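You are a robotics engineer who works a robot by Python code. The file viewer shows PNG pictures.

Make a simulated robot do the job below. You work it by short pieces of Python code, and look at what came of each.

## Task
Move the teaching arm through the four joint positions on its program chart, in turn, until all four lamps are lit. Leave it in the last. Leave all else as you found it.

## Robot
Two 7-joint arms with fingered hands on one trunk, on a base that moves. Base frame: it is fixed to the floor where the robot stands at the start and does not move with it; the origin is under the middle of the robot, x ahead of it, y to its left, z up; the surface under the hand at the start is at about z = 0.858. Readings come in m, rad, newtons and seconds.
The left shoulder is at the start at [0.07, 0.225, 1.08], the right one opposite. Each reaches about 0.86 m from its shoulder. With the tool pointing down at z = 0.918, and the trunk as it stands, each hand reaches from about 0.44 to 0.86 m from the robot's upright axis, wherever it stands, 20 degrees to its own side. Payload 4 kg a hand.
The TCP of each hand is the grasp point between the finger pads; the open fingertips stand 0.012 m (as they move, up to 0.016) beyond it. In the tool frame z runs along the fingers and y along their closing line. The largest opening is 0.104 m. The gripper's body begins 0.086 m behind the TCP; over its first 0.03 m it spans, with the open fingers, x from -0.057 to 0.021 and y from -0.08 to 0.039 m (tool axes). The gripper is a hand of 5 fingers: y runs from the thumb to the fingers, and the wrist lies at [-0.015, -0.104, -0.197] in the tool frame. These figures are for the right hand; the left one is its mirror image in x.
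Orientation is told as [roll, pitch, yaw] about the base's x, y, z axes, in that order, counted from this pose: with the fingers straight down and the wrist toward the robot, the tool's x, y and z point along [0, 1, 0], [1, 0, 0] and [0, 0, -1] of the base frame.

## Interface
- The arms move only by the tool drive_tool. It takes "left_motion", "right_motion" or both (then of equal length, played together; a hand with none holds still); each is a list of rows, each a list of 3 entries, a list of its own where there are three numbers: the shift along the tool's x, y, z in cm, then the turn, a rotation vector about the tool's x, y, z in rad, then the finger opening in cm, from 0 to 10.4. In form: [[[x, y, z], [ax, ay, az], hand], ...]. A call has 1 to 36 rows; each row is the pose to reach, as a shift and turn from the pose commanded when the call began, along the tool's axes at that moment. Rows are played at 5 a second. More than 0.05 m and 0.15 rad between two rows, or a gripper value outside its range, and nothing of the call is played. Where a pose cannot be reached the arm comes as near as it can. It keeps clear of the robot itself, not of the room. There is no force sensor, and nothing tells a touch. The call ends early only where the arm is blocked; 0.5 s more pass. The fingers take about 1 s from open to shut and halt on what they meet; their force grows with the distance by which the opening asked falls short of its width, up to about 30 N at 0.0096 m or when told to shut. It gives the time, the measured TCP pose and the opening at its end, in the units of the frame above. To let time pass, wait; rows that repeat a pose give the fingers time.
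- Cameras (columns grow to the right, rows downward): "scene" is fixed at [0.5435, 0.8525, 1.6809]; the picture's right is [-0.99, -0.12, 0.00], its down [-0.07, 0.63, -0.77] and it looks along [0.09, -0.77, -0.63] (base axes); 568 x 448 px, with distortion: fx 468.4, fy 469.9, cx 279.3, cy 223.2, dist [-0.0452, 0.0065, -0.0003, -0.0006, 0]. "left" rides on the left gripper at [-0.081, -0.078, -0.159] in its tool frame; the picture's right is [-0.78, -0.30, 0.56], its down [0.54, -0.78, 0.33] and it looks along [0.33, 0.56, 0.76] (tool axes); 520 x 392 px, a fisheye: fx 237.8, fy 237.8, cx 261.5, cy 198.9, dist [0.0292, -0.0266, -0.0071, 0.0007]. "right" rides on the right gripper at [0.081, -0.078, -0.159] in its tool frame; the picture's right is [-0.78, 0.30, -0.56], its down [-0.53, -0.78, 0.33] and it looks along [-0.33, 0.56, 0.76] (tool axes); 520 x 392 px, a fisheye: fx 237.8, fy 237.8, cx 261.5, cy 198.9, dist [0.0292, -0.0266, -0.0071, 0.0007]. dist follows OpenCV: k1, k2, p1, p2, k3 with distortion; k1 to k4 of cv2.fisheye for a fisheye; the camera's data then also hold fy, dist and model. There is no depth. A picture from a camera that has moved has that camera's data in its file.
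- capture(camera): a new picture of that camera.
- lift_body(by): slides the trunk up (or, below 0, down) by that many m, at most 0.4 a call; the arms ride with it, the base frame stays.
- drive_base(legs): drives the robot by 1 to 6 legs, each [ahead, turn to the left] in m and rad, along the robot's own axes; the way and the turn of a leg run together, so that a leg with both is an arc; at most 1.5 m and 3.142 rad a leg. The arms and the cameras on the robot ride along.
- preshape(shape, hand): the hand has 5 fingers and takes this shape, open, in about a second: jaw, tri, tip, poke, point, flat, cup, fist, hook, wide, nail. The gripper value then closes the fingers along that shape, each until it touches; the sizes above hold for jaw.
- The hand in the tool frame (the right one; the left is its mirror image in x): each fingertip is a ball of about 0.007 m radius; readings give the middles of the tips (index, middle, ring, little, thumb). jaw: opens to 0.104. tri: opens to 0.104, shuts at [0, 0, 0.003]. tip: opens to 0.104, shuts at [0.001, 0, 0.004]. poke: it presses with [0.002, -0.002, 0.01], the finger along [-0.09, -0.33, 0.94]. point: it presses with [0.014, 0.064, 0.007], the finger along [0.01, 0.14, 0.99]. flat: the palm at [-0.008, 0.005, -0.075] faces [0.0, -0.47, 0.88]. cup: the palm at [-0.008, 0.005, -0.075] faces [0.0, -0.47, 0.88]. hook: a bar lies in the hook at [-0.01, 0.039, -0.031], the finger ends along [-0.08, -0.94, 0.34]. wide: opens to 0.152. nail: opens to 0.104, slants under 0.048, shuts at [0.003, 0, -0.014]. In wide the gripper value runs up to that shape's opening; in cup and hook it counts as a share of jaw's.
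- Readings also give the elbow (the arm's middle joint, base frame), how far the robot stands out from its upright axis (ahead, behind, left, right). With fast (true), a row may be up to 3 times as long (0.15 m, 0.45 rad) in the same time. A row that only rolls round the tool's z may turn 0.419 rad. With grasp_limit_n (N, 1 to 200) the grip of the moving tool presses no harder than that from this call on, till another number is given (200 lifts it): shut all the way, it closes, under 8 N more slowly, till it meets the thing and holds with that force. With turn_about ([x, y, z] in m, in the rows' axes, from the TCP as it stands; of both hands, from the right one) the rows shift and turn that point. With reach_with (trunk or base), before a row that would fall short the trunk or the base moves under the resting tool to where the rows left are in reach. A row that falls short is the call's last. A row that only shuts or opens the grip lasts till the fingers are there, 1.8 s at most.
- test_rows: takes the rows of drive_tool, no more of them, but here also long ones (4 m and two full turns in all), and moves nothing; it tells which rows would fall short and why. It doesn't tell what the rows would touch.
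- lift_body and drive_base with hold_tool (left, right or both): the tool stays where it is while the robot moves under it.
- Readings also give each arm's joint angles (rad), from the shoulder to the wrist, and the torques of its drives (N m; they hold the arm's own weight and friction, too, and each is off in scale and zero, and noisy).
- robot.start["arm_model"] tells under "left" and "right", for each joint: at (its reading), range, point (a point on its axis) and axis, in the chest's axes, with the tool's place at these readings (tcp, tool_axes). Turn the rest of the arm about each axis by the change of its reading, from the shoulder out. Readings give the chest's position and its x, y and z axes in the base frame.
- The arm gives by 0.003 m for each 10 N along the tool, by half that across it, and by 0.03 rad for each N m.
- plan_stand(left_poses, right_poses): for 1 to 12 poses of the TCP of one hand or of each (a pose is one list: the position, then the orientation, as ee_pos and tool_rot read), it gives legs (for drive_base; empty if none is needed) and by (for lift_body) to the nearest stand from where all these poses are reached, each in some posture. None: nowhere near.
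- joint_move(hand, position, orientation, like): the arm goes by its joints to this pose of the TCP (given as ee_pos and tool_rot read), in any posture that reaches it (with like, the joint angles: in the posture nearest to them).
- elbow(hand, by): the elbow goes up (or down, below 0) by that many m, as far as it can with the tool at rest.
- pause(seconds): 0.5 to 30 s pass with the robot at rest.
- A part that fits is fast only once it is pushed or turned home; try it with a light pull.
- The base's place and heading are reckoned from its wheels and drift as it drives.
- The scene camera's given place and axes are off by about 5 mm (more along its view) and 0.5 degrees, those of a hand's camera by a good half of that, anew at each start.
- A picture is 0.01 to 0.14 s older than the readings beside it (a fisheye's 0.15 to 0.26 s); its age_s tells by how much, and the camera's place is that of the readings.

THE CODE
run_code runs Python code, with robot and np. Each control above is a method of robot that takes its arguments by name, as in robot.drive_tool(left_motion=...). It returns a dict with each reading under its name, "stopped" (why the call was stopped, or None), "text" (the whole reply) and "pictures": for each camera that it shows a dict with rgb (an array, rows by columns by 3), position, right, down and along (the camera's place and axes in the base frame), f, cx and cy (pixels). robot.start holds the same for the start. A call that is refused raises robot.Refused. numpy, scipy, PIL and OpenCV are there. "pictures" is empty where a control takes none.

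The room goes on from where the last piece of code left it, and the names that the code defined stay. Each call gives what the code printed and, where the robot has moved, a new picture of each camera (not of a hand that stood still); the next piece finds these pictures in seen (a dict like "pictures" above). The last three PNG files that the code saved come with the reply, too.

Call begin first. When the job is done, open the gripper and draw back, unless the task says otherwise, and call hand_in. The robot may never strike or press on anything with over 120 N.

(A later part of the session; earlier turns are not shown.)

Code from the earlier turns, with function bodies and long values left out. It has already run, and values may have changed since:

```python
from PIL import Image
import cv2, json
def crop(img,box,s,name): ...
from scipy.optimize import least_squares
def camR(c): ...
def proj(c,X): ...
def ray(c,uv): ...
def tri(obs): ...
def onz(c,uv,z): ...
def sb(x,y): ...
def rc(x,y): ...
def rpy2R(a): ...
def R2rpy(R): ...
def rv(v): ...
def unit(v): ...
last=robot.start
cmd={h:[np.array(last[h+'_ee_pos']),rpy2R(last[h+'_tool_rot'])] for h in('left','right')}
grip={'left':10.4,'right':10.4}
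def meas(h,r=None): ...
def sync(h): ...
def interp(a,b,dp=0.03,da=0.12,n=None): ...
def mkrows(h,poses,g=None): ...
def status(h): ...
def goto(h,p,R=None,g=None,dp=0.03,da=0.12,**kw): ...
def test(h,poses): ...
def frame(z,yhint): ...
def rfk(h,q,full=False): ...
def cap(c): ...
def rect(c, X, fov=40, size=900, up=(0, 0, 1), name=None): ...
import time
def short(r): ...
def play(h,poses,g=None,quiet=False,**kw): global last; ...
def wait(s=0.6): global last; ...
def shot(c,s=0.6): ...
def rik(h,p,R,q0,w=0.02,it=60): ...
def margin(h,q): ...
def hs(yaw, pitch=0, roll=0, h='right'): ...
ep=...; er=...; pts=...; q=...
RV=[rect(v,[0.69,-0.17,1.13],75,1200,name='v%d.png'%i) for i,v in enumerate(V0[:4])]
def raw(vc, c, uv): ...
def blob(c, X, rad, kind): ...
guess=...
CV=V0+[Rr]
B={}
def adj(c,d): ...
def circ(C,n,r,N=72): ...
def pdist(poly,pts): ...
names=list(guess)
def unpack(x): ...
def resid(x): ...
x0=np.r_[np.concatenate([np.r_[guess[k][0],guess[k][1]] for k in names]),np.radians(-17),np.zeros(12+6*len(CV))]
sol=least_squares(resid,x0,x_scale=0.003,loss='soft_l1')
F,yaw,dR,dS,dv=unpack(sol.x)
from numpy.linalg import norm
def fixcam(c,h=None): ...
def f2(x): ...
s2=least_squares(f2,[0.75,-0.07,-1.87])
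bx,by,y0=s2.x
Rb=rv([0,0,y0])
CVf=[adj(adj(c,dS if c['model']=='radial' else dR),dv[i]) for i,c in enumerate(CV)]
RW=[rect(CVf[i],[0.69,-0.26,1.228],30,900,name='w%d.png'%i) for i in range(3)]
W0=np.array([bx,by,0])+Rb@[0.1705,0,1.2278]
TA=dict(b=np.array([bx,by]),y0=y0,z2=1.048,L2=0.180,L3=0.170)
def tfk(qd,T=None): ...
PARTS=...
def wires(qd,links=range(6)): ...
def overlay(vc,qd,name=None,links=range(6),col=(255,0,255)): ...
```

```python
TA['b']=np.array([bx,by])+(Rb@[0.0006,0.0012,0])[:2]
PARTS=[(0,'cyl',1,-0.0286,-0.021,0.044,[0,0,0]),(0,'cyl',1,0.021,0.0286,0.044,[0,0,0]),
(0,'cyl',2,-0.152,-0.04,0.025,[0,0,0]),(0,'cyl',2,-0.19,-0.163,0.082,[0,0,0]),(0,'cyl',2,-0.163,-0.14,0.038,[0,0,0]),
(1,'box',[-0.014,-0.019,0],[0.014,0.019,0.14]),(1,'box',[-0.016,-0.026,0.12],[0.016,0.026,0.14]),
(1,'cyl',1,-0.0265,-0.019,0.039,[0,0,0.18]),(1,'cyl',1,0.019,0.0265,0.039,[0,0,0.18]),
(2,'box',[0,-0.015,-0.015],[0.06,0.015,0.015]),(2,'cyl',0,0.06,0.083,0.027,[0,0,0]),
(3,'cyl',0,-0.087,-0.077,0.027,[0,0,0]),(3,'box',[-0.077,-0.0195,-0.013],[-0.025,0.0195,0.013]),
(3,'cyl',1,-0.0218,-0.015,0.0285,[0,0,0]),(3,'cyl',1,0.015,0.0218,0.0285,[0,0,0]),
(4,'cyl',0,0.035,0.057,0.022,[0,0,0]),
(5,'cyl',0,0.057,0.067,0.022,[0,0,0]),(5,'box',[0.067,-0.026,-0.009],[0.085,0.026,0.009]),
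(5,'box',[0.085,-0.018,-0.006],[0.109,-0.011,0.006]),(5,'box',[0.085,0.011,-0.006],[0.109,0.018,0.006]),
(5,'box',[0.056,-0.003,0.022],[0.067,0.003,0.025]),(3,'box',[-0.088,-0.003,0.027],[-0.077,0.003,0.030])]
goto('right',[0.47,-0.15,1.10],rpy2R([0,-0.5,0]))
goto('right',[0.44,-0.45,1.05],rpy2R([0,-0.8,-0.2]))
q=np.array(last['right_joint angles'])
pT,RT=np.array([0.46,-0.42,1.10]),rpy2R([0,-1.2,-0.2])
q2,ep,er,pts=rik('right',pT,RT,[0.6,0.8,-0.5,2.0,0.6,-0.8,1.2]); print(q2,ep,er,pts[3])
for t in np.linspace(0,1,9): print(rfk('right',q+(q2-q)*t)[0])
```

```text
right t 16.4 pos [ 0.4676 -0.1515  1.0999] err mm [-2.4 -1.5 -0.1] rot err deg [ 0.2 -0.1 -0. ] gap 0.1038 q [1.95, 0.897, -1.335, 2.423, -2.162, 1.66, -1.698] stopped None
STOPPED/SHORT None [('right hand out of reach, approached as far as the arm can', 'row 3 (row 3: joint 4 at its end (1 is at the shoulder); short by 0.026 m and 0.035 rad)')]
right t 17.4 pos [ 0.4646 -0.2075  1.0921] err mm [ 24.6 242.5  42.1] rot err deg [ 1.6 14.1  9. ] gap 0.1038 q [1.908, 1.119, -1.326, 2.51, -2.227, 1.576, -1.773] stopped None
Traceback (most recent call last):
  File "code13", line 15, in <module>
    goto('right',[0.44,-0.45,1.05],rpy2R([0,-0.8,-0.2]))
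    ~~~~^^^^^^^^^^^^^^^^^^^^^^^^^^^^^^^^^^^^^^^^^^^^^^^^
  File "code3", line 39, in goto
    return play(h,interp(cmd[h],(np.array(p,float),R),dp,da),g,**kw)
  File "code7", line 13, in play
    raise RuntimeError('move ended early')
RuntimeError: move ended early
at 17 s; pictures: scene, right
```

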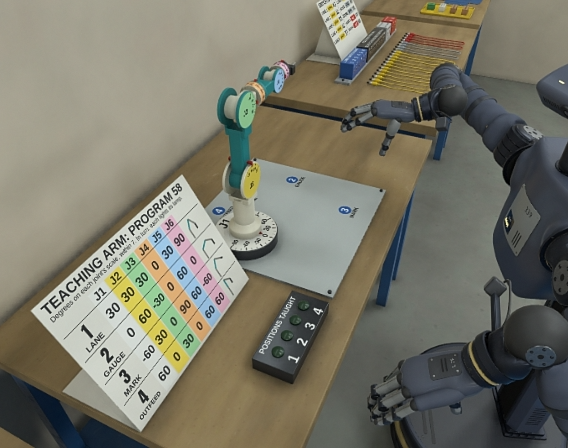

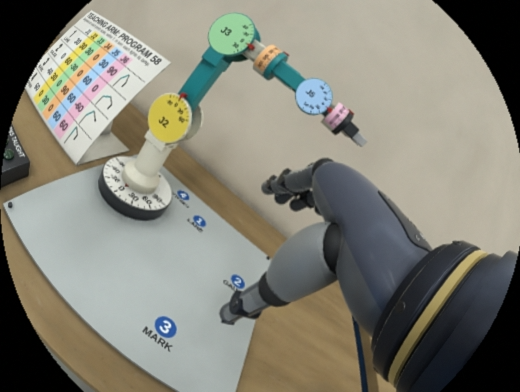

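```python
goto('right',[0.50,-0.30,1.06],rpy2R([0,-0.5,-0.1]))
goto('right',[0.47,-0.52,1.05],rpy2R([0,-0.7,-0.5]))
q=np.array(last['right_joint angles'])
pT,RT=np.array([0.48,-0.52,1.10]),rpy2R([0,-1.2,-0.5])
q2,ep,er,pts=rik('right',pT,RT,[0.6,0.8,-0.5,2.0,0.6,-0.8,1.2]); print(q2,ep,er,pts[3])
for t in np.linspace(0,1,9): print(rfk('right',q+(q2-q)*t)[0])
print(onz(CVf[0],(262,391),0.855),onz(CVf[0],(328,316),0.855))
Sf=CVf[4]
for uv in [(308,447),(432,140),(268,104),(0,325),(233,128),(182,175),(249,281),(141,431),(31,311)]: print(uv,onz(Sf,uv,0.853))
```

```text
right t 18.6 pos [ 0.4971 -0.3004  1.0597] err mm [-2.9 -0.4 -0.3] rot err deg [-0.2  0.3  0.1] gap 0.1038 q [1.78, 1.389, -1.358, 2.388, -2.262, 1.307, -1.997] stopped None
right t 20.7 pos [ 0.468  -0.5216  1.0517] err mm [-2.  -1.6  1.7] rot err deg [-0.2  0.2  0.1] gap 0.1038 q [1.66, 1.852, -1.405, 2.283, -2.592, 1.03, -1.969] stopped None
[-0.2225  0.9206  0.6737  2.3303 -0.0296 -0.8536  0.8936] 5.913258820476571e-07 1.4449506676278486e-06 [ 0.0437 -0.4951  0.8821]
[ 0.4684 -0.5212  1.0503]
[ 0.5061 -0.3823  1.0631]
[ 0.501  -0.2574  1.1027]
[ 0.4765 -0.1863  1.1699]
[ 0.4625 -0.1875  1.2405]
[ 0.4718 -0.2506  1.2793]
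[ 0.4929 -0.346   1.2633]
[ 0.5019 -0.4424  1.1956]
[ 0.48 -0.52  1.1 ]
[ 0.4809 -0.7695  0.855 ] [ 0.8141 -0.9547  0.855 ]
(308, 447) [0.5461 0.4637 0.853 ]
(432, 140) [ 0.1896 -0.6624  0.853 ]
(268, 104) [ 0.8052 -0.8829  0.853 ]
(0, 325) [1.245  0.2789 0.853 ]
(233, 128) [ 0.9053 -0.6699  0.853 ]
(182, 175) [ 1.0054 -0.3471  0.853 ]
(249, 281) [0.7167 0.0806 0.853 ]
(141, 431) [0.8486 0.4712 0.853 ]
(31, 311) [1.1959 0.2322 0.853 ]
at 21 s; pictures: scene, right
```

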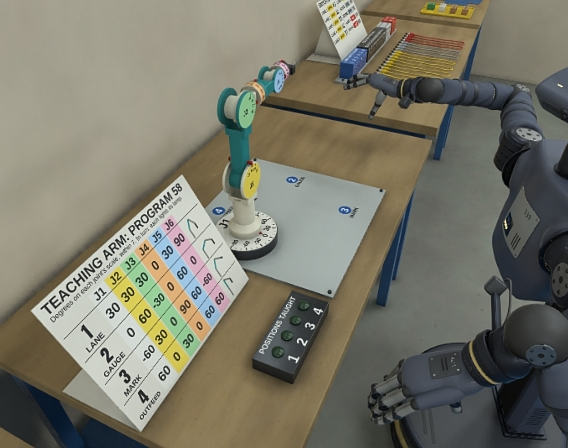

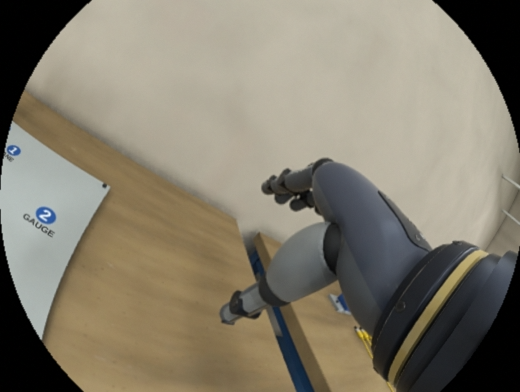

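```python
q=np.array(last['right_joint angles'])
qA=np.array([1.2,1.55,-0.7,1.9,-2.4,0.25,-1.6]); qB=np.r_[qA[:4],qA[4]+np.pi,-qA[5],qA[6]+np.pi]
for a,b in[(q,qA),(qA,qB)]:
    for t in np.linspace(0,1,6):
        p,R,pts,_=rfk('right',a+(b-a)*t,True); print(p,R2rpy(R),pts[3],pts[5])
    print()
```

```text
[ 0.4684 -0.5212  1.0503] [-0.0073 -0.6998 -0.4928] [-0.0024 -0.5475  1.0677] [ 0.2796 -0.4353  1.1339]
[ 0.5038 -0.4981  1.092 ] [ 0.1728 -0.7782 -0.4941] [ 0.0166 -0.5512  1.077 ] [ 0.2967 -0.4419  1.1552]
[ 0.5321 -0.4709  1.1359] [ 0.3867 -0.8443 -0.519 ] [ 0.0363 -0.5537  1.0828] [ 0.3132 -0.4475  1.1754]
[ 0.5518 -0.443   1.1816] [ 0.6363 -0.8946 -0.5717] [ 0.0562 -0.555   1.0848] [ 0.3287 -0.4532  1.1938]
[ 0.562  -0.4185  1.2283] [ 0.9188 -0.9253 -0.6514] [ 0.0757 -0.5554  1.0831] [ 0.343  -0.4601  1.2097]
[ 0.5623 -0.4015  1.2749] [ 1.2246 -0.9334 -0.751 ] [ 0.0942 -0.5547  1.0779] [ 0.3558 -0.4695  1.2223]

[ 0.5623 -0.4015  1.2749] [ 1.2246 -0.9334 -0.751 ] [ 0.0942 -0.5547  1.0779] [ 0.3558 -0.4695  1.2223]
[ 0.5357 -0.3758  1.3165] [ 1.9869 -0.0072 -0.5535] [ 0.0942 -0.5547  1.0779] [ 0.3557 -0.4694  1.2223]
[ 0.5313 -0.4079  1.3465] [3.0498 0.4961 0.3206] [ 0.0942 -0.5547  1.0779] [ 0.3557 -0.4695  1.2223]
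[ 0.5508 -0.4406  1.328 ] [-2.1896 -0.0348  1.1805] [ 0.0942 -0.5547  1.0779] [ 0.3557 -0.4695  1.2223]
[ 0.5656 -0.4319  1.2902] [-1.4477 -1.0122  1.3192] [ 0.0942 -0.5547  1.0779] [ 0.3557 -0.4695  1.2223]
[ 0.5623 -0.4015  1.2749] [ 1.2247 -0.9334 -0.7513] [ 0.0942 -0.5547  1.0779] [ 0.3558 -0.4695  1.2223]
at 21 s; pictures: none, as the robot has not moved
```

```python
qA=np.array([1.1,1.7,-0.4,1.6,-2.2,0.3,-1.6]); qB=np.array([0.8,1.5,-0.3,1.6,0.6,-0.3,0.8])
for a,b in[(q,qA),(qA,qB)]:
    for t in np.linspace(0,1,6):
        p,R,pts,_=rfk('right',a+(b-a)*t,True); print(p,R2rpy(R),pts[3],pts[5])
    print()
```

```text
[ 0.4684 -0.5212  1.0503] [-0.0073 -0.6998 -0.4928] [-0.0024 -0.5475  1.0677] [ 0.2796 -0.4353  1.1339]
[ 0.4946 -0.5361  1.1092] [ 0.2383 -0.7765 -0.6252] [ 0.0066 -0.5493  1.0795] [ 0.2915 -0.4649  1.1702]
[ 0.5124 -0.5478  1.1762] [ 0.5401 -0.8316 -0.7917] [ 0.0165 -0.5507  1.089 ] [ 0.2978 -0.4932  1.2077]
[ 0.5186 -0.559   1.2487] [ 0.8892 -0.8522 -0.9849] [ 0.0269 -0.5518  1.0961] [ 0.2983 -0.5209  1.2442]
[ 0.5108 -0.5729  1.3231] [ 1.2598 -0.83   -1.1806] [ 0.0374 -0.5526  1.1008] [ 0.2932 -0.5495  1.2771]
[ 0.4871 -0.5935  1.3946] [ 1.6218 -0.7658 -1.3503] [ 0.0476 -0.5533  1.103 ] [ 0.283  -0.5798  1.3041]

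[ 0.4871 -0.5935  1.3946] [ 1.6218 -0.7658 -1.3503] [ 0.0476 -0.5533  1.103 ] [ 0.283  -0.5798  1.3041]
[ 0.4893 -0.5534  1.4134] [ 2.1381 -0.0566 -0.8979] [ 0.0607 -0.5544  1.098 ] [ 0.3048 -0.5756  1.289 ]
[ 0.4914 -0.571   1.4219] [ 2.9447  0.3431 -0.1418] [ 0.0731 -0.555   1.0915] [ 0.3252 -0.5714  1.2722]
[ 0.5178 -0.6095  1.3883] [-2.4423  0.0618  0.6461] [ 0.0846 -0.5551  1.0836] [ 0.3442 -0.5671  1.2538]
[ 0.5606 -0.6203  1.3184] [-1.7772 -0.6627  0.9618] [ 0.0951 -0.5547  1.0745] [ 0.3617 -0.5627  1.2339]
[ 0.5967 -0.5873  1.2458] [-0.0858 -1.2338 -0.1228] [ 0.1046 -0.5538  1.0641] [ 0.3774 -0.5583  1.2126]
at 21 s; pictures: none, as the robot has not moved
```

```python
def jmove(h,q):
    global last
    p,R=rfk(h,q)
    last=robot.joint_move(hand=h,position=p.tolist(),orientation=R2rpy(R).tolist(),like=[float(v) for v in q])
    wait(0.5); sync(h); status(h)
qB=np.array([0.7,1.62,-0.3,1.6,0.6,-0.3,0.8])
jmove('right',qA); jmove('right',qB)
def shape(s,h='right'):
    global last
    last=robot.preshape(shape=s,hand=h); grip[h]=10.4
def setgrip(h,g,n=1,**kw): play(h,[tuple(cmd[h])]*n,g=g,quiet=True,**kw)
ims=[]
for s in['tri','tip']:
    shape(s)
    for g in[10.4,6,2.6]:
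        setgrip('right',g); print(s,g,last['right_finger_gap'],last['right_fingertips'])
    ims.append(shot('right')['rgb'])
Image.fromarray(np.hstack(ims)).resize((1560,588)).save('a.png')
```

```text
right t 23.5 pos [ 0.4863 -0.5939  1.3938] err mm [0. 0. 0.] rot err deg [0. 0. 0.] gap 0.1038 q [1.426, 1.691, -0.73, 1.634, -2.255, 0.298, -1.576] stopped None
right t 28.2 pos [ 0.5829 -0.6159  1.2408] err mm [0. 0. 0.] rot err deg [0. 0. 0.] gap 0.1038 q [1.063, 1.604, -0.663, 1.607, 0.571, -0.304, 0.806] stopped None
tri 10.4 0.1025 [[0.0077, 0.0583, 0.0028], [-0.0094, 0.0584, 0.0046], [-0.0252, -0.0071, -0.055], [-0.0357, -0.0077, -0.0625], [-0.0003, -0.06, 0.0017]]
tri 6 0.0563 [[0.009, 0.034, 0.0037], [-0.0088, 0.0358, 0.0041], [-0.0252, -0.0071, -0.0566], [-0.0357, -0.0077, -0.0625], [-0.0002, -0.0347, 0.003]]
tri 2.6 0.027 [[0.0092, 0.0197, 0.0038], [-0.008, 0.0196, 0.0033], [-0.0252, -0.0071, -0.0566], [-0.0357, -0.0077, -0.0625], [-0.0001, -0.0207, 0.0026]]
tip 10.4 0.1036 [[0.0013, 0.0584, 0.0024], [-0.009, -0.004, -0.047], [-0.0252, -0.0071, -0.0566], [-0.0357, -0.0077, -0.0625], [-0.0001, -0.06, 0.0018]]
tip 6 0.0585 [[0.0, 0.0353, 0.004], [-0.009, -0.004, -0.047], [-0.025, -0.0068, -0.0552], [-0.0357, -0.0077, -0.0625], [-0.0002, -0.0376, 0.0033]]
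tip 2.6 0.0254 [[-0.0005, 0.0202, 0.0032], [-0.009, -0.004, -0.047], [-0.025, -0.0068, -0.0552], [-0.0357, -0.0077, -0.0625], [-0.0003, -0.0207, 0.0031]]
at 37 s; pictures: scene, right, a.png
```

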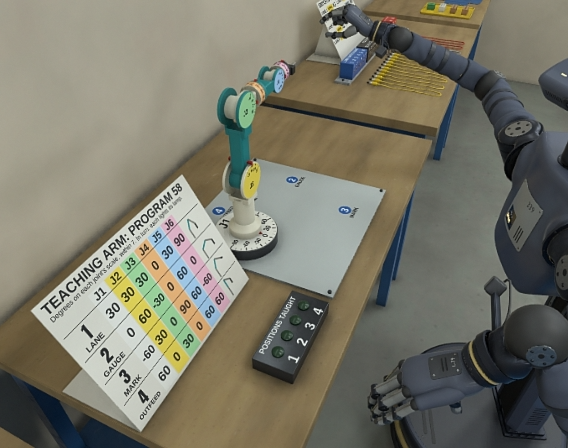

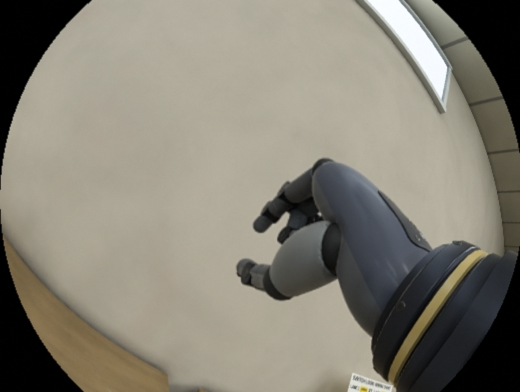

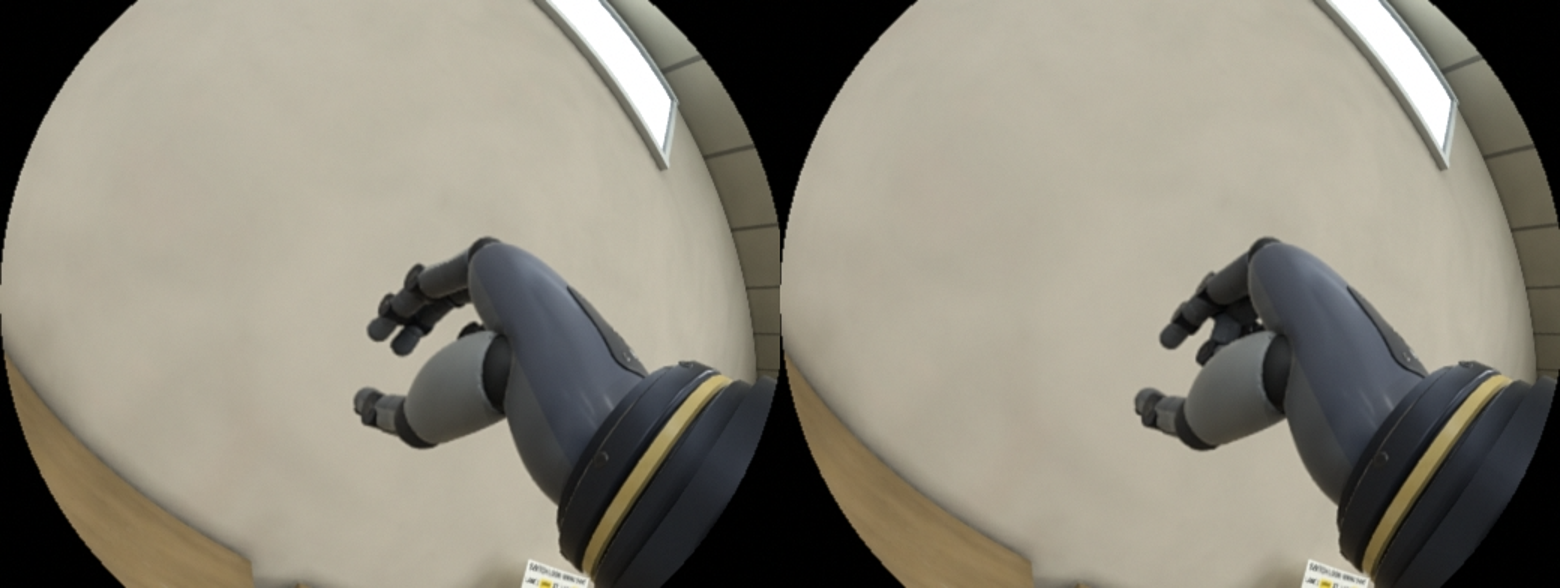

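```python
def caps(a,b,r0,r1=None,n=5):
    r1=r0 if r1 is None else r1
    return np.c_[np.linspace(a,b,n),np.linspace(r0,r1,n)]
def handS(shp,g,h='right'):
    y=g/200+0.007; S=[]
    for x in ([0.009,-0.009] if shp=='tri' else [0.0]):
        S+= [caps([x,y,0.003],[x+0.002,max(y+0.006,0.04),-0.035],0.008,0.01),caps([x+0.002,max(y+0.006,0.04),-0.035],[x+0.004,0.028,-0.08],0.01,0.012)]
    S+=[caps([0,-y,0.003],[0,-max(y+0.004,0.036),-0.04],0.008,0.012),caps([0,-max(y+0.004,0.036),-0.04],[0,-0.04,-0.10],0.012,0.022)]
    nf=sum(len(s) for s in S)
    for x,z in ([(-0.028,-0.04),(-0.045,-0.048)]+([(-0.009,-0.034)] if shp=='tip' else [])):
        S+=[caps([x,-0.005,z-0.015],[x,0.025,z],0.008,0.01,3),caps([x,0.025,z],[x,0.028,-0.085],0.01,0.011,3)]
    S+=[caps([-0.017,0.0,-0.105],[-0.015,-0.104,-0.197],0.04,0.048,6),np.array([[0.081,-0.078,-0.165,0.03],[0.05,-0.085,-0.17,0.02]])]
    S=np.vstack(S)
    if h=='left': S[:,0]*=-1
    return S,nf
def sdfT(X,qd,links=range(6)):
    fr=tfk(qd); D=np.full(len(X),9.)
    for pt in PARTS:
        if pt[0] not in links: continue
        p,R=fr[pt[0]]; Y=(X-p)@R
        if pt[1]=='cyl':
            Y=Y-pt[6]; a=Y[:,pt[2]]; rr=np.sqrt(np.maximum((Y**2).sum(1)-a*a,0))
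            d=np.c_[rr-pt[5],np.abs(a-(pt[3]+pt[4])/2)-(pt[4]-pt[3])/2]
        else:
            lo,hi=np.array(pt[2]),np.array(pt[3]); d=np.abs(Y-(lo+hi)/2)-(hi-lo)/2
        D=np.minimum(D,norm(np.maximum(d,0),axis=1)+np.minimum(d.max(1),0))
    return D
def sdfE(X):
    Y=(X-np.r_[TA['b'],0])@Rb   # arm frame: x along the table to the right, y away from the robot
    def box(lo,hi):
        lo,hi=np.array(lo),np.array(hi); d=np.abs(Y-(lo+hi)/2)-(hi-lo)/2; return norm(np.maximum(d,0),axis=1)+np.minimum(d.max(1),0)
    return np.min([box([-0.6,-0.36,0.78],[2,0.5,0.858]),box([-0.56,0.0,0.85],[-0.12,0.22,1.13]),box([-0.45,-0.27,0.85],[-0.15,-0.08,0.90]),box([-2,0.42,0],[2,1,3])],0)
def clear(h,pose,qd,shp,g,elb=None):
    S,nf=handS(shp,g,h); X=S[:,:3]@pose[1].T+pose[0]; r=S[:,3]
    if elb is not None:
        fa=caps(X[-3],elb,0.05,0.058,8); X=np.vstack([X,fa[:,:3]]); r=np.r_[r,fa[:,3]]
    d=sdfT(X,qd)-r
    return d[:nf].min(),d[nf:].min(),(sdfE(X)-r).min()
def gpose(qd,G):
    p,R=tfk(qd)[G[0]]; return p+R@G[1],R@G[2]
def mkG(link,pt,z,y,tilt=0,depth=0.0):
    R=frame(z,y)@rv([0,np.radians(tilt),0]); return (link,np.array(pt,float)+R[:,2]*depth,R)
def evalseg(h,G,qs,shp,w,dz=0,seeds=None,n=5):
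    best=None; keep=list(last['chest position']); last['chest position']=[keep[0],keep[1],1.08+dz]
    try:
        path=np.vstack([np.linspace(a,b,n)[(i>0):] for i,(a,b) in enumerate(zip(qs[:-1],qs[1:]))])
        for s in seeds or [[0.8,0.6,-0.4,1.5,0.8,-0.8,0.8]]:
            q=np.array(s); Q=[];E=[];C=[]
            for i,qd in enumerate(path):
                po=gpose(qd,G); q,ep,er,pts=rik(h,po[0],po[1],q,it=40 if i==0 else 15); Q.append(q);E.append(ep+0.1*er);C.append(clear(h,po,qd,shp,w,pts[3]))
                if E[-1]>0.02: break
            Q=np.array(Q); res=dict(err=max(E),mg=min(margin(h,q).min() for q in Q),cl=np.min(C,0),Q=Q)
            if best is None or (res['mg']-50*res['err'])>(best['mg']-50*best['err']): best=res
    finally: last['chest position']=keep
    return best
def toolG():
    out={}
    for nm,z,y,w in[('T3top',[0,0,-1],[0,1,0],5.2),('T3top-',[0,0,-1],[0,-1,0],5.2),('T3bot',[0,0,1],[0,1,0],5.2),('T3bot-',[0,0,1],[0,-1,0],5.2),
        ('T2r',[0,1,0],[0,0,1],1.8),('T2r-',[0,1,0],[0,0,-1],1.8),('T2l',[0,-1,0],[0,0,1],1.8),('T2l-',[0,-1,0],[0,0,-1],1.8)]:
        for t in(0,30,60):
            zz=np.array(z)*np.cos(np.radians(t))-np.array([1,0,0])*np.sin(np.radians(t))
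            out[nm,t]=(mkG(5,[0.0765,0,0],zz,y),w)
    return out
def search(h,Gs,qs,shp,dzs=(0,0.15),seeds=None):
    for k,(G,w) in Gs.items():
        for dz in dzs:
            r=evalseg(h,G,np.array(qs,float),shp,w,dz,seeds)
            if r['err']<0.002 and r['mg']>0.1 and r['cl'][1:].min()>-0.002: print(k,dz,'mg %.2f'%r['mg'],'cl',np.round(r['cl']*1000),np.round(r['Q'][0],1),np.round(r['Q'][-1],1))
t0=time.time()
search('right',toolG(),[[0]*6,[0,0,0,0,30,90]],'tip'); print(time.time()-t0)
```

```text
('T3top', 0) 0 mg 0.24 cl [-1. 15. 88.] [ 2.   0.4 -1.   0.7  0.9 -1.8  0.5] [ 1.2  0.7 -1.1  1.8 -0.7 -1.5  1.9]
('T3top', 0) 0.15 mg 0.33 cl [ -1.  15. 144.] [ 1.7  0.7 -1.1  1.3  1.  -1.7  0.7] [ 0.9  0.7 -1.   1.7 -1.1 -1.4  2.1]
('T3top', 30) 0.15 mg 0.20 cl [-1. 10. 64.] [ 1.4  0.8 -0.7  1.4  1.1 -1.5  0.9] [ 0.5 -0.2  0.4  1.6 -0.7  0.5  1.1]
('T2r-', 30) 0.15 mg 0.10 cl [-1.  6. 59.] [ 1.1 -0.1  0.5  1.8 -0.  -1.9  2.6] [ 0.7  0.3 -0.6  1.1  1.   1.   2.4]
('T2r-', 60) 0.15 mg 0.30 cl [-1.  2. 55.] [ 1.   0.6 -0.   1.5  1.1 -1.7  2.7] [ 0.6 -0.1  0.6  1.2  2.  -0.9  0.3]
4.860080242156982
at 37 s; pictures: none, as the robot has not moved
```

```python
QT=np.zeros(6); SH={'right':'tip','left':'tri'}
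def shape(s,h='right'):
    global last
    last=robot.preshape(shape=s,hand=h); grip[h]=10.4; SH[h]=s
def lift(by):
    global last
    last=robot.lift_body(by=by); wait(0.5); sync('left'); sync('right'); print('chest',last['chest position'])
def chk(h,poses,qds=None,g=None,verbose=True):
    q=np.array(last[h+'_joint angles']); C=[];M=[];E=[]
    for i,po in enumerate(poses):
        q,ep,er,pts=rik(h,po[0],po[1],q,w=0.005,it=8); E.append(ep+0.1*er); M.append(margin(h,q).min())
        C.append(clear(h,po,QT if qds is None else qds[i],SH[h],grip[h] if g is None else g,pts[3]))
    C=np.min(C,0)
    if verbose: print('clear mm',np.round(C*1000),'margin %.2f'%min(M),'err %.4f'%max(E),'q end',np.round(q,2))
    return C
def pathto(h,wps,dp=0.03,da=0.12):
    a=tuple(cmd[h]); out=[]
    for b in wps: out+=interp(a,b,dp,da); a=b
    return out
def tst(h,poses):
    k=int(np.ceil(len(poses)/36)); ps=poses[::-1][::k][::-1]
    t=test(h,ps); return t
def go(h,wps,minc=0.008,dp=0.03,da=0.12,g=None):
    ps=pathto(h,wps,dp,da); C=chk(h,ps,g=g); t=tst(h,ps)
    if C.min()<minc or not t.startswith('every row'): print(t); raise RuntimeError('not played')
    play(h,ps,g=g)
def back(po,d): return (po[0]-po[1][:,2]*d,po[1])
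lift(0.12)
G=mkG(5,[0.0765,0,0],[-np.sin(0.25),0,-np.cos(0.25)],[0,1,0])
setgrip('right',8.0)
po=gpose(QT,G)
go('right',[(np.array([0.62,-0.46,1.35]),po[1]),back(po,0.07)])
v=fixcam(shot('right')); overlay(rect(v,po[0],60,1000),QT,'a.png')
```

```text
chest [-0.0003, 0.0005, 1.2106]
clear mm [ 52.  78. 289.] margin 0.23 err 0.0000 q end [ 1.75  0.65 -0.88  1.1   1.05 -1.69  0.67]
right t 44.8 pos [ 0.6705 -0.3169  1.2959] err mm [0.1 2.4 0.1] rot err deg [-0.  -0.1 -0.1] gap 0.0816 q [1.696, 0.606, -0.735, 1.101, 0.937, -1.752, 0.641] stopped None
at 45 s; pictures: scene, right, left, a.png
```

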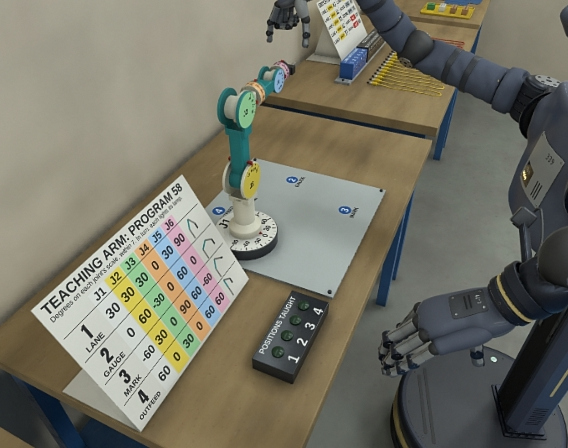

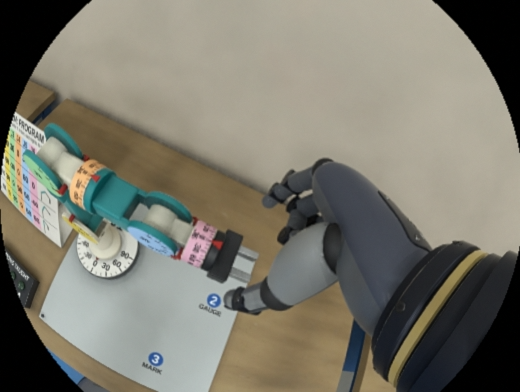

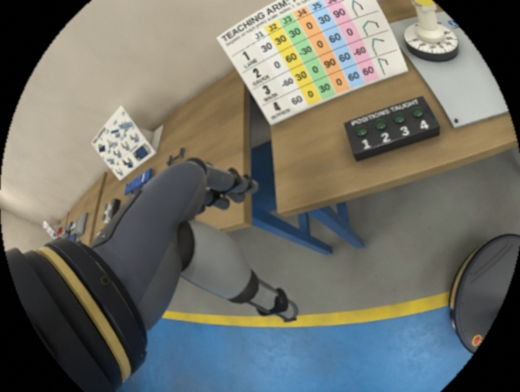

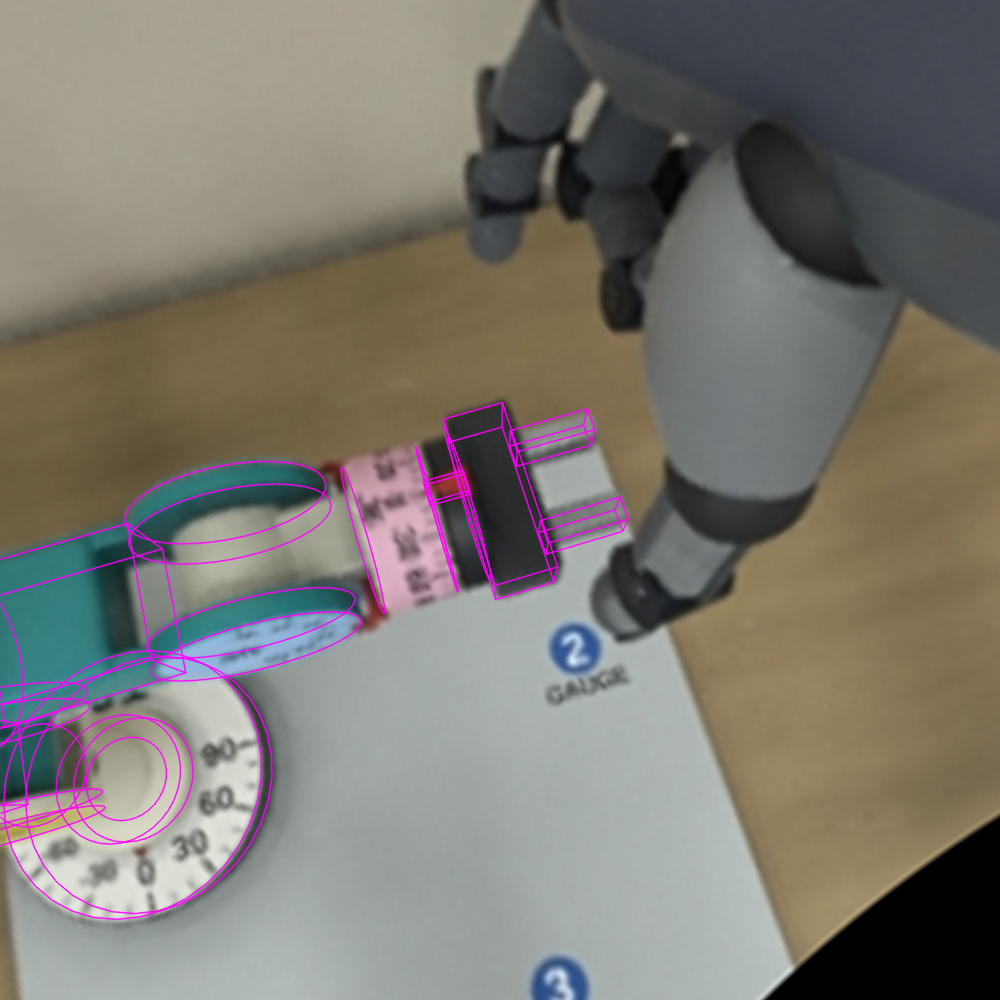

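```python
G=mkG(5,[0.0762,0,0],[-np.sin(0.25),0,-np.cos(0.25)],[0,1,0],depth=-0.002)
po=gpose(QT,G)
go('right',[po],minc=0.003,dp=0.012)
def tips(h='right'):
    p,R=meas(h); return np.array(last[h+'_fingertips'])@R.T+p
def tipsin(link,qd=None,h='right'):
    p,R=tfk(QT if qd is None else qd)[link]; return (tips(h)-p)@R
def look(qd=None,link=5,pt=(0.03,0,0),fov=60,name='a.png',h='right',wire=True):
    qd=QT if qd is None else qd
    v=fixcam(shot(h),h); p,R=tfk(qd)[link]; vc=rect(v,p+R@np.array(pt),fov,800)
    Image.fromarray(np.hstack([vc['rgb'],overlay(vc,qd)])).save(name); return v
wait(0.5); setgrip('right',6.2); setgrip('right',0,grasp_limit_n=18); status('right'); print(tipsin(5))
v=look()
```

```text
clear mm [ 13.  15. 306.] margin 0.27 err 0.0000 q end [ 1.57  0.69 -0.83  1.26  1.01 -1.64  0.76]
right t 47.0 pos [ 0.6761 -0.302   1.2301] err mm [0.4 1.  0.2] rot err deg [-0.  -0.1 -0.1] gap 0.0816 q [1.538, 0.66, -0.75, 1.265, 0.949, -1.676, 0.738] stopped None
right t 50.3 pos [ 0.6763 -0.3018  1.2299] err mm [ 0.6  1.2 -0. ] rot err deg [-0.  -0.1 -0.1] gap 0.0498 q [1.538, 0.66, -0.75, 1.265, 0.949, -1.676, 0.738] stopped None
[[ 0.0744  0.0322 -0.0019]
 [ 0.0962 -0.0038  0.0463]
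 [ 0.1137 -0.007   0.0515]
 [ 0.1261 -0.0073  0.0539]
 [ 0.0752 -0.0311 -0.0014]]
at 51 s; pictures: scene, right, a.png
```

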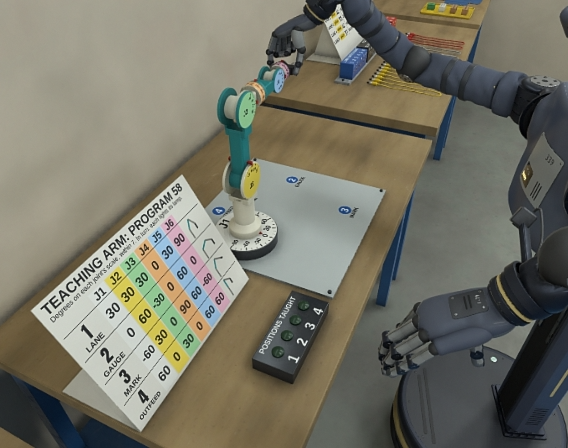

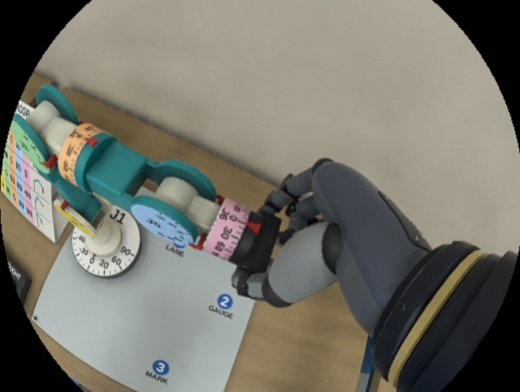

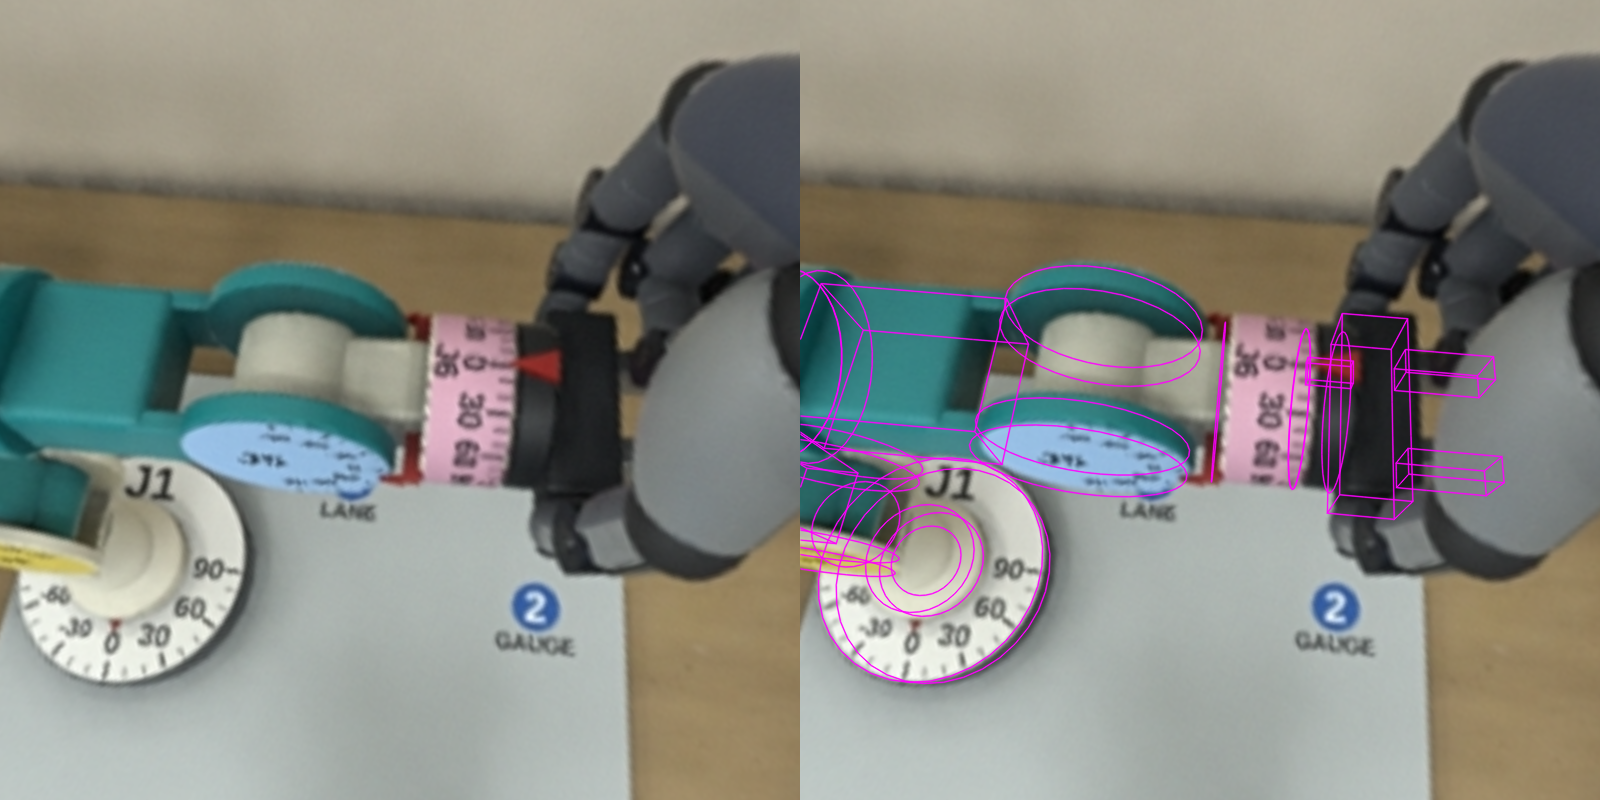

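```python
def teach(qs,h='right',step=3.0,Gg=None,dry=False):
    global QT
    Gg=Gg or G; a=QT.copy(); path=[]
    for b in qs:
        b=np.array(b,float); n=max(1,int(np.ceil(np.abs(b-a).max()/step))); path+=list(np.linspace(a,b,n+1)[1:]); a=b
    ps=[gpose(qd,Gg) for qd in path]
    C=chk(h,ps,path,g=last[h+'_finger_gap']*100+0.2); t=tst(h,ps)
    if C[1]<-0.002 or C[2]<0.01 or not t.startswith('every row') or dry: print(t); raise RuntimeError('not played')
    play(h,ps); QT=a
teach([[0,0,0,0,32,0]])
v=look(); print(tipsin(5)[[0,4]])
```

```text
clear mm [ -3.  15. 221.] margin 0.36 err 0.0000 q end [ 1.18  0.86 -0.56  1.44  1.27 -1.23  0.93]
right t 53.5 pos [ 0.6772 -0.2926  1.1906] err mm [-1.8  0.3  1.6] rot err deg [ 0.1  0.2 -0.2] gap 0.0466 q [1.131, 0.789, -0.433, 1.442, 1.192, -1.302, 0.909] stopped None
[[ 0.0743  0.0298 -0.0004]
 [ 0.0744 -0.0327  0.0011]]
at 54 s; pictures: scene, right, a.png
```

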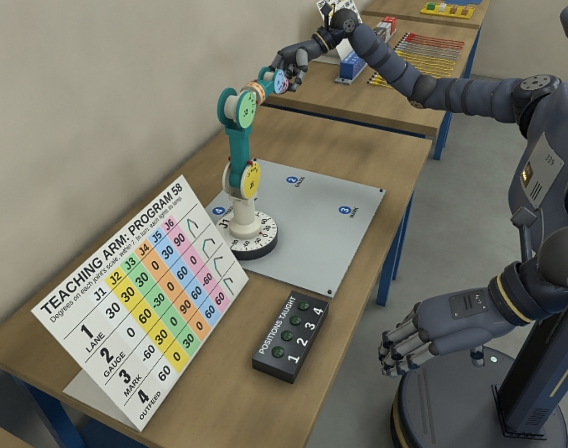

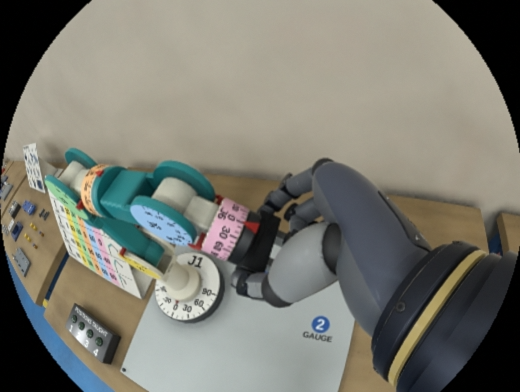

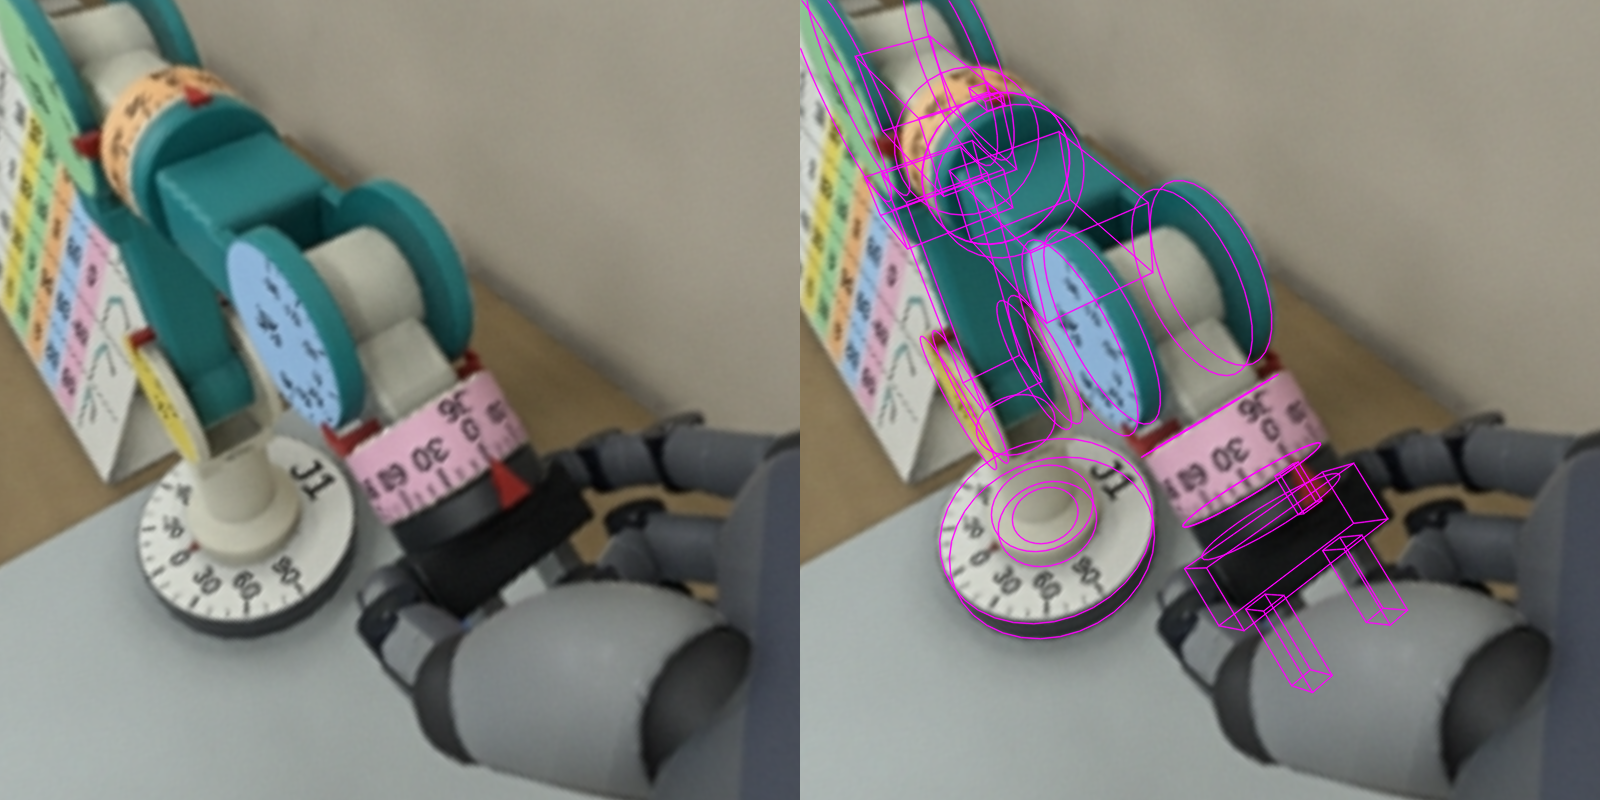

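```python
teach([[0,0,0,0,33,50]],step=4)
v=look(); print(tipsin(5)[[0,4]])
```

```text
clear mm [-3. 15. 96.] margin 0.56 err 0.0000 q end [ 0.63  0.7  -0.33  1.96 -0.06 -0.89  1.51]
right t 57.0 pos [ 0.6776 -0.2906  1.1874] err mm [-0.3  0.8  0.1] rot err deg [ 0.   0.2 -0. ] gap 0.0466 q [0.639, 0.707, -0.34, 1.957, -0.059, -0.894, 1.524] stopped None
[[ 0.0742  0.031  -0.0017]
 [ 0.0744 -0.0315  0.0001]]
at 58 s; pictures: scene, right, a.png
```

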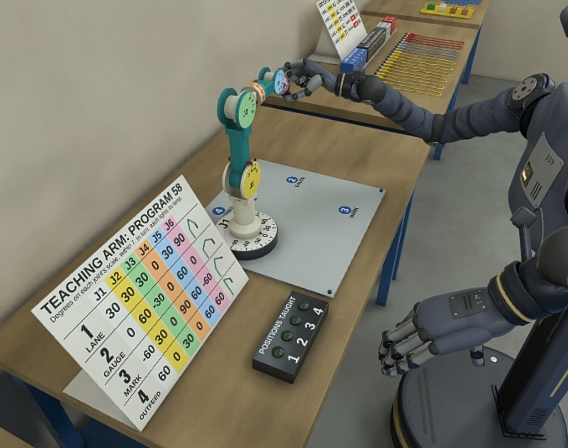

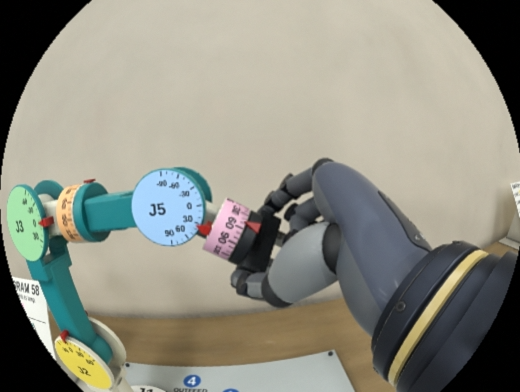

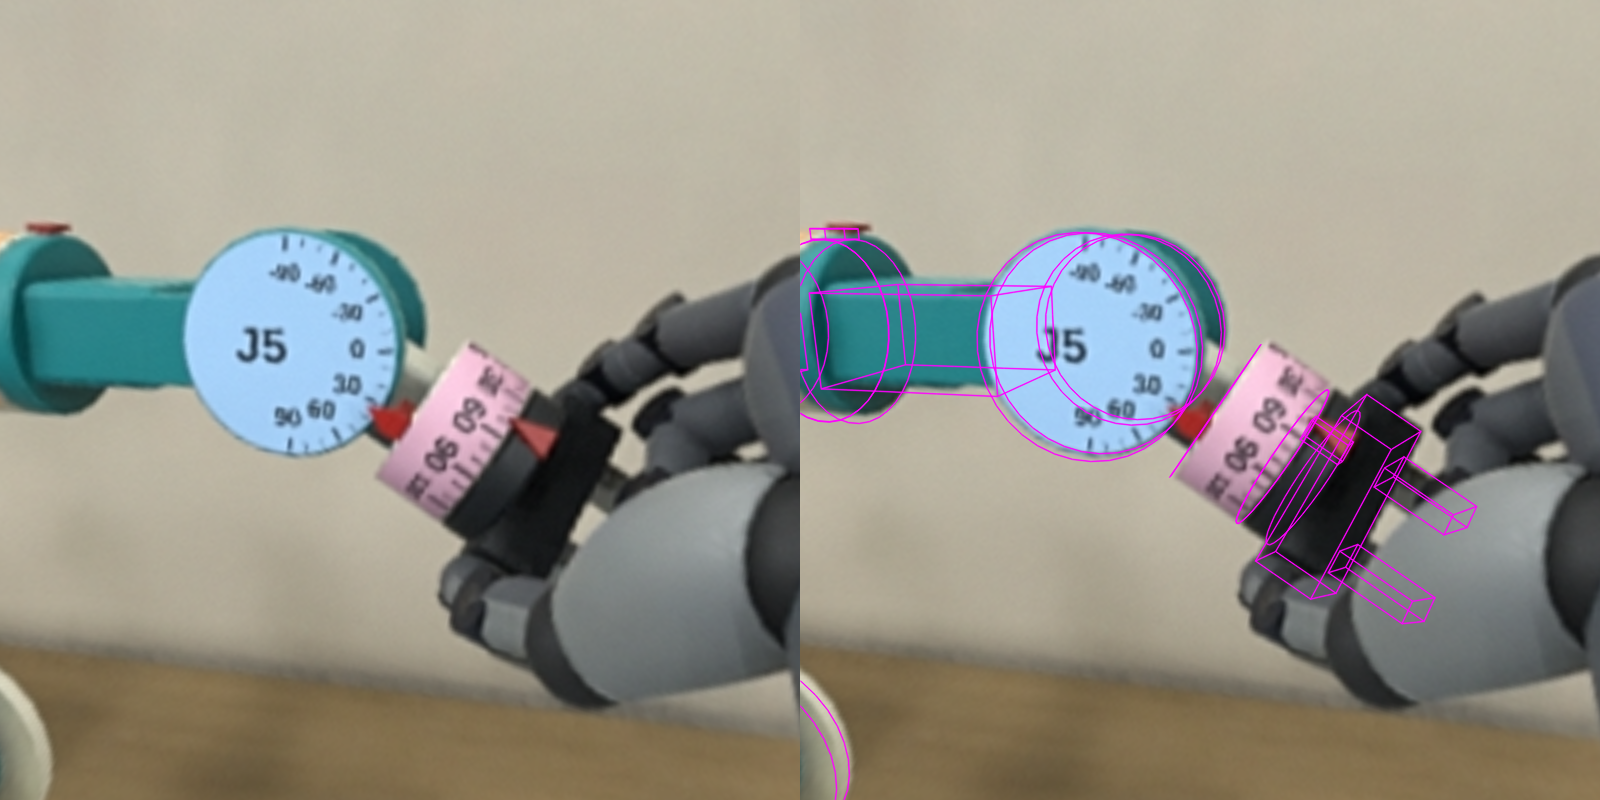

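```python
teach([[0,0,0,0,30,93]],step=4)
v=look(); print(tipsin(5)[[0,4]])
```

```text
clear mm [-3. 15. 36.] margin 0.55 err 0.0000 q end [ 0.47  0.29 -0.26  1.67 -1.7  -0.72  2.31]
right t 60.3 pos [ 0.6769 -0.2907  1.1891] err mm [-0.2  1.9 -0.5] rot err deg [0.2 0.2 0.2] gap 0.0459 q [0.482, 0.316, -0.293, 1.676, -1.665, -0.747, 2.302] stopped None
[[ 0.0744  0.0319 -0.0011]
 [ 0.0738 -0.0321  0.0006]]
at 61 s; pictures: scene, right, a.png
```

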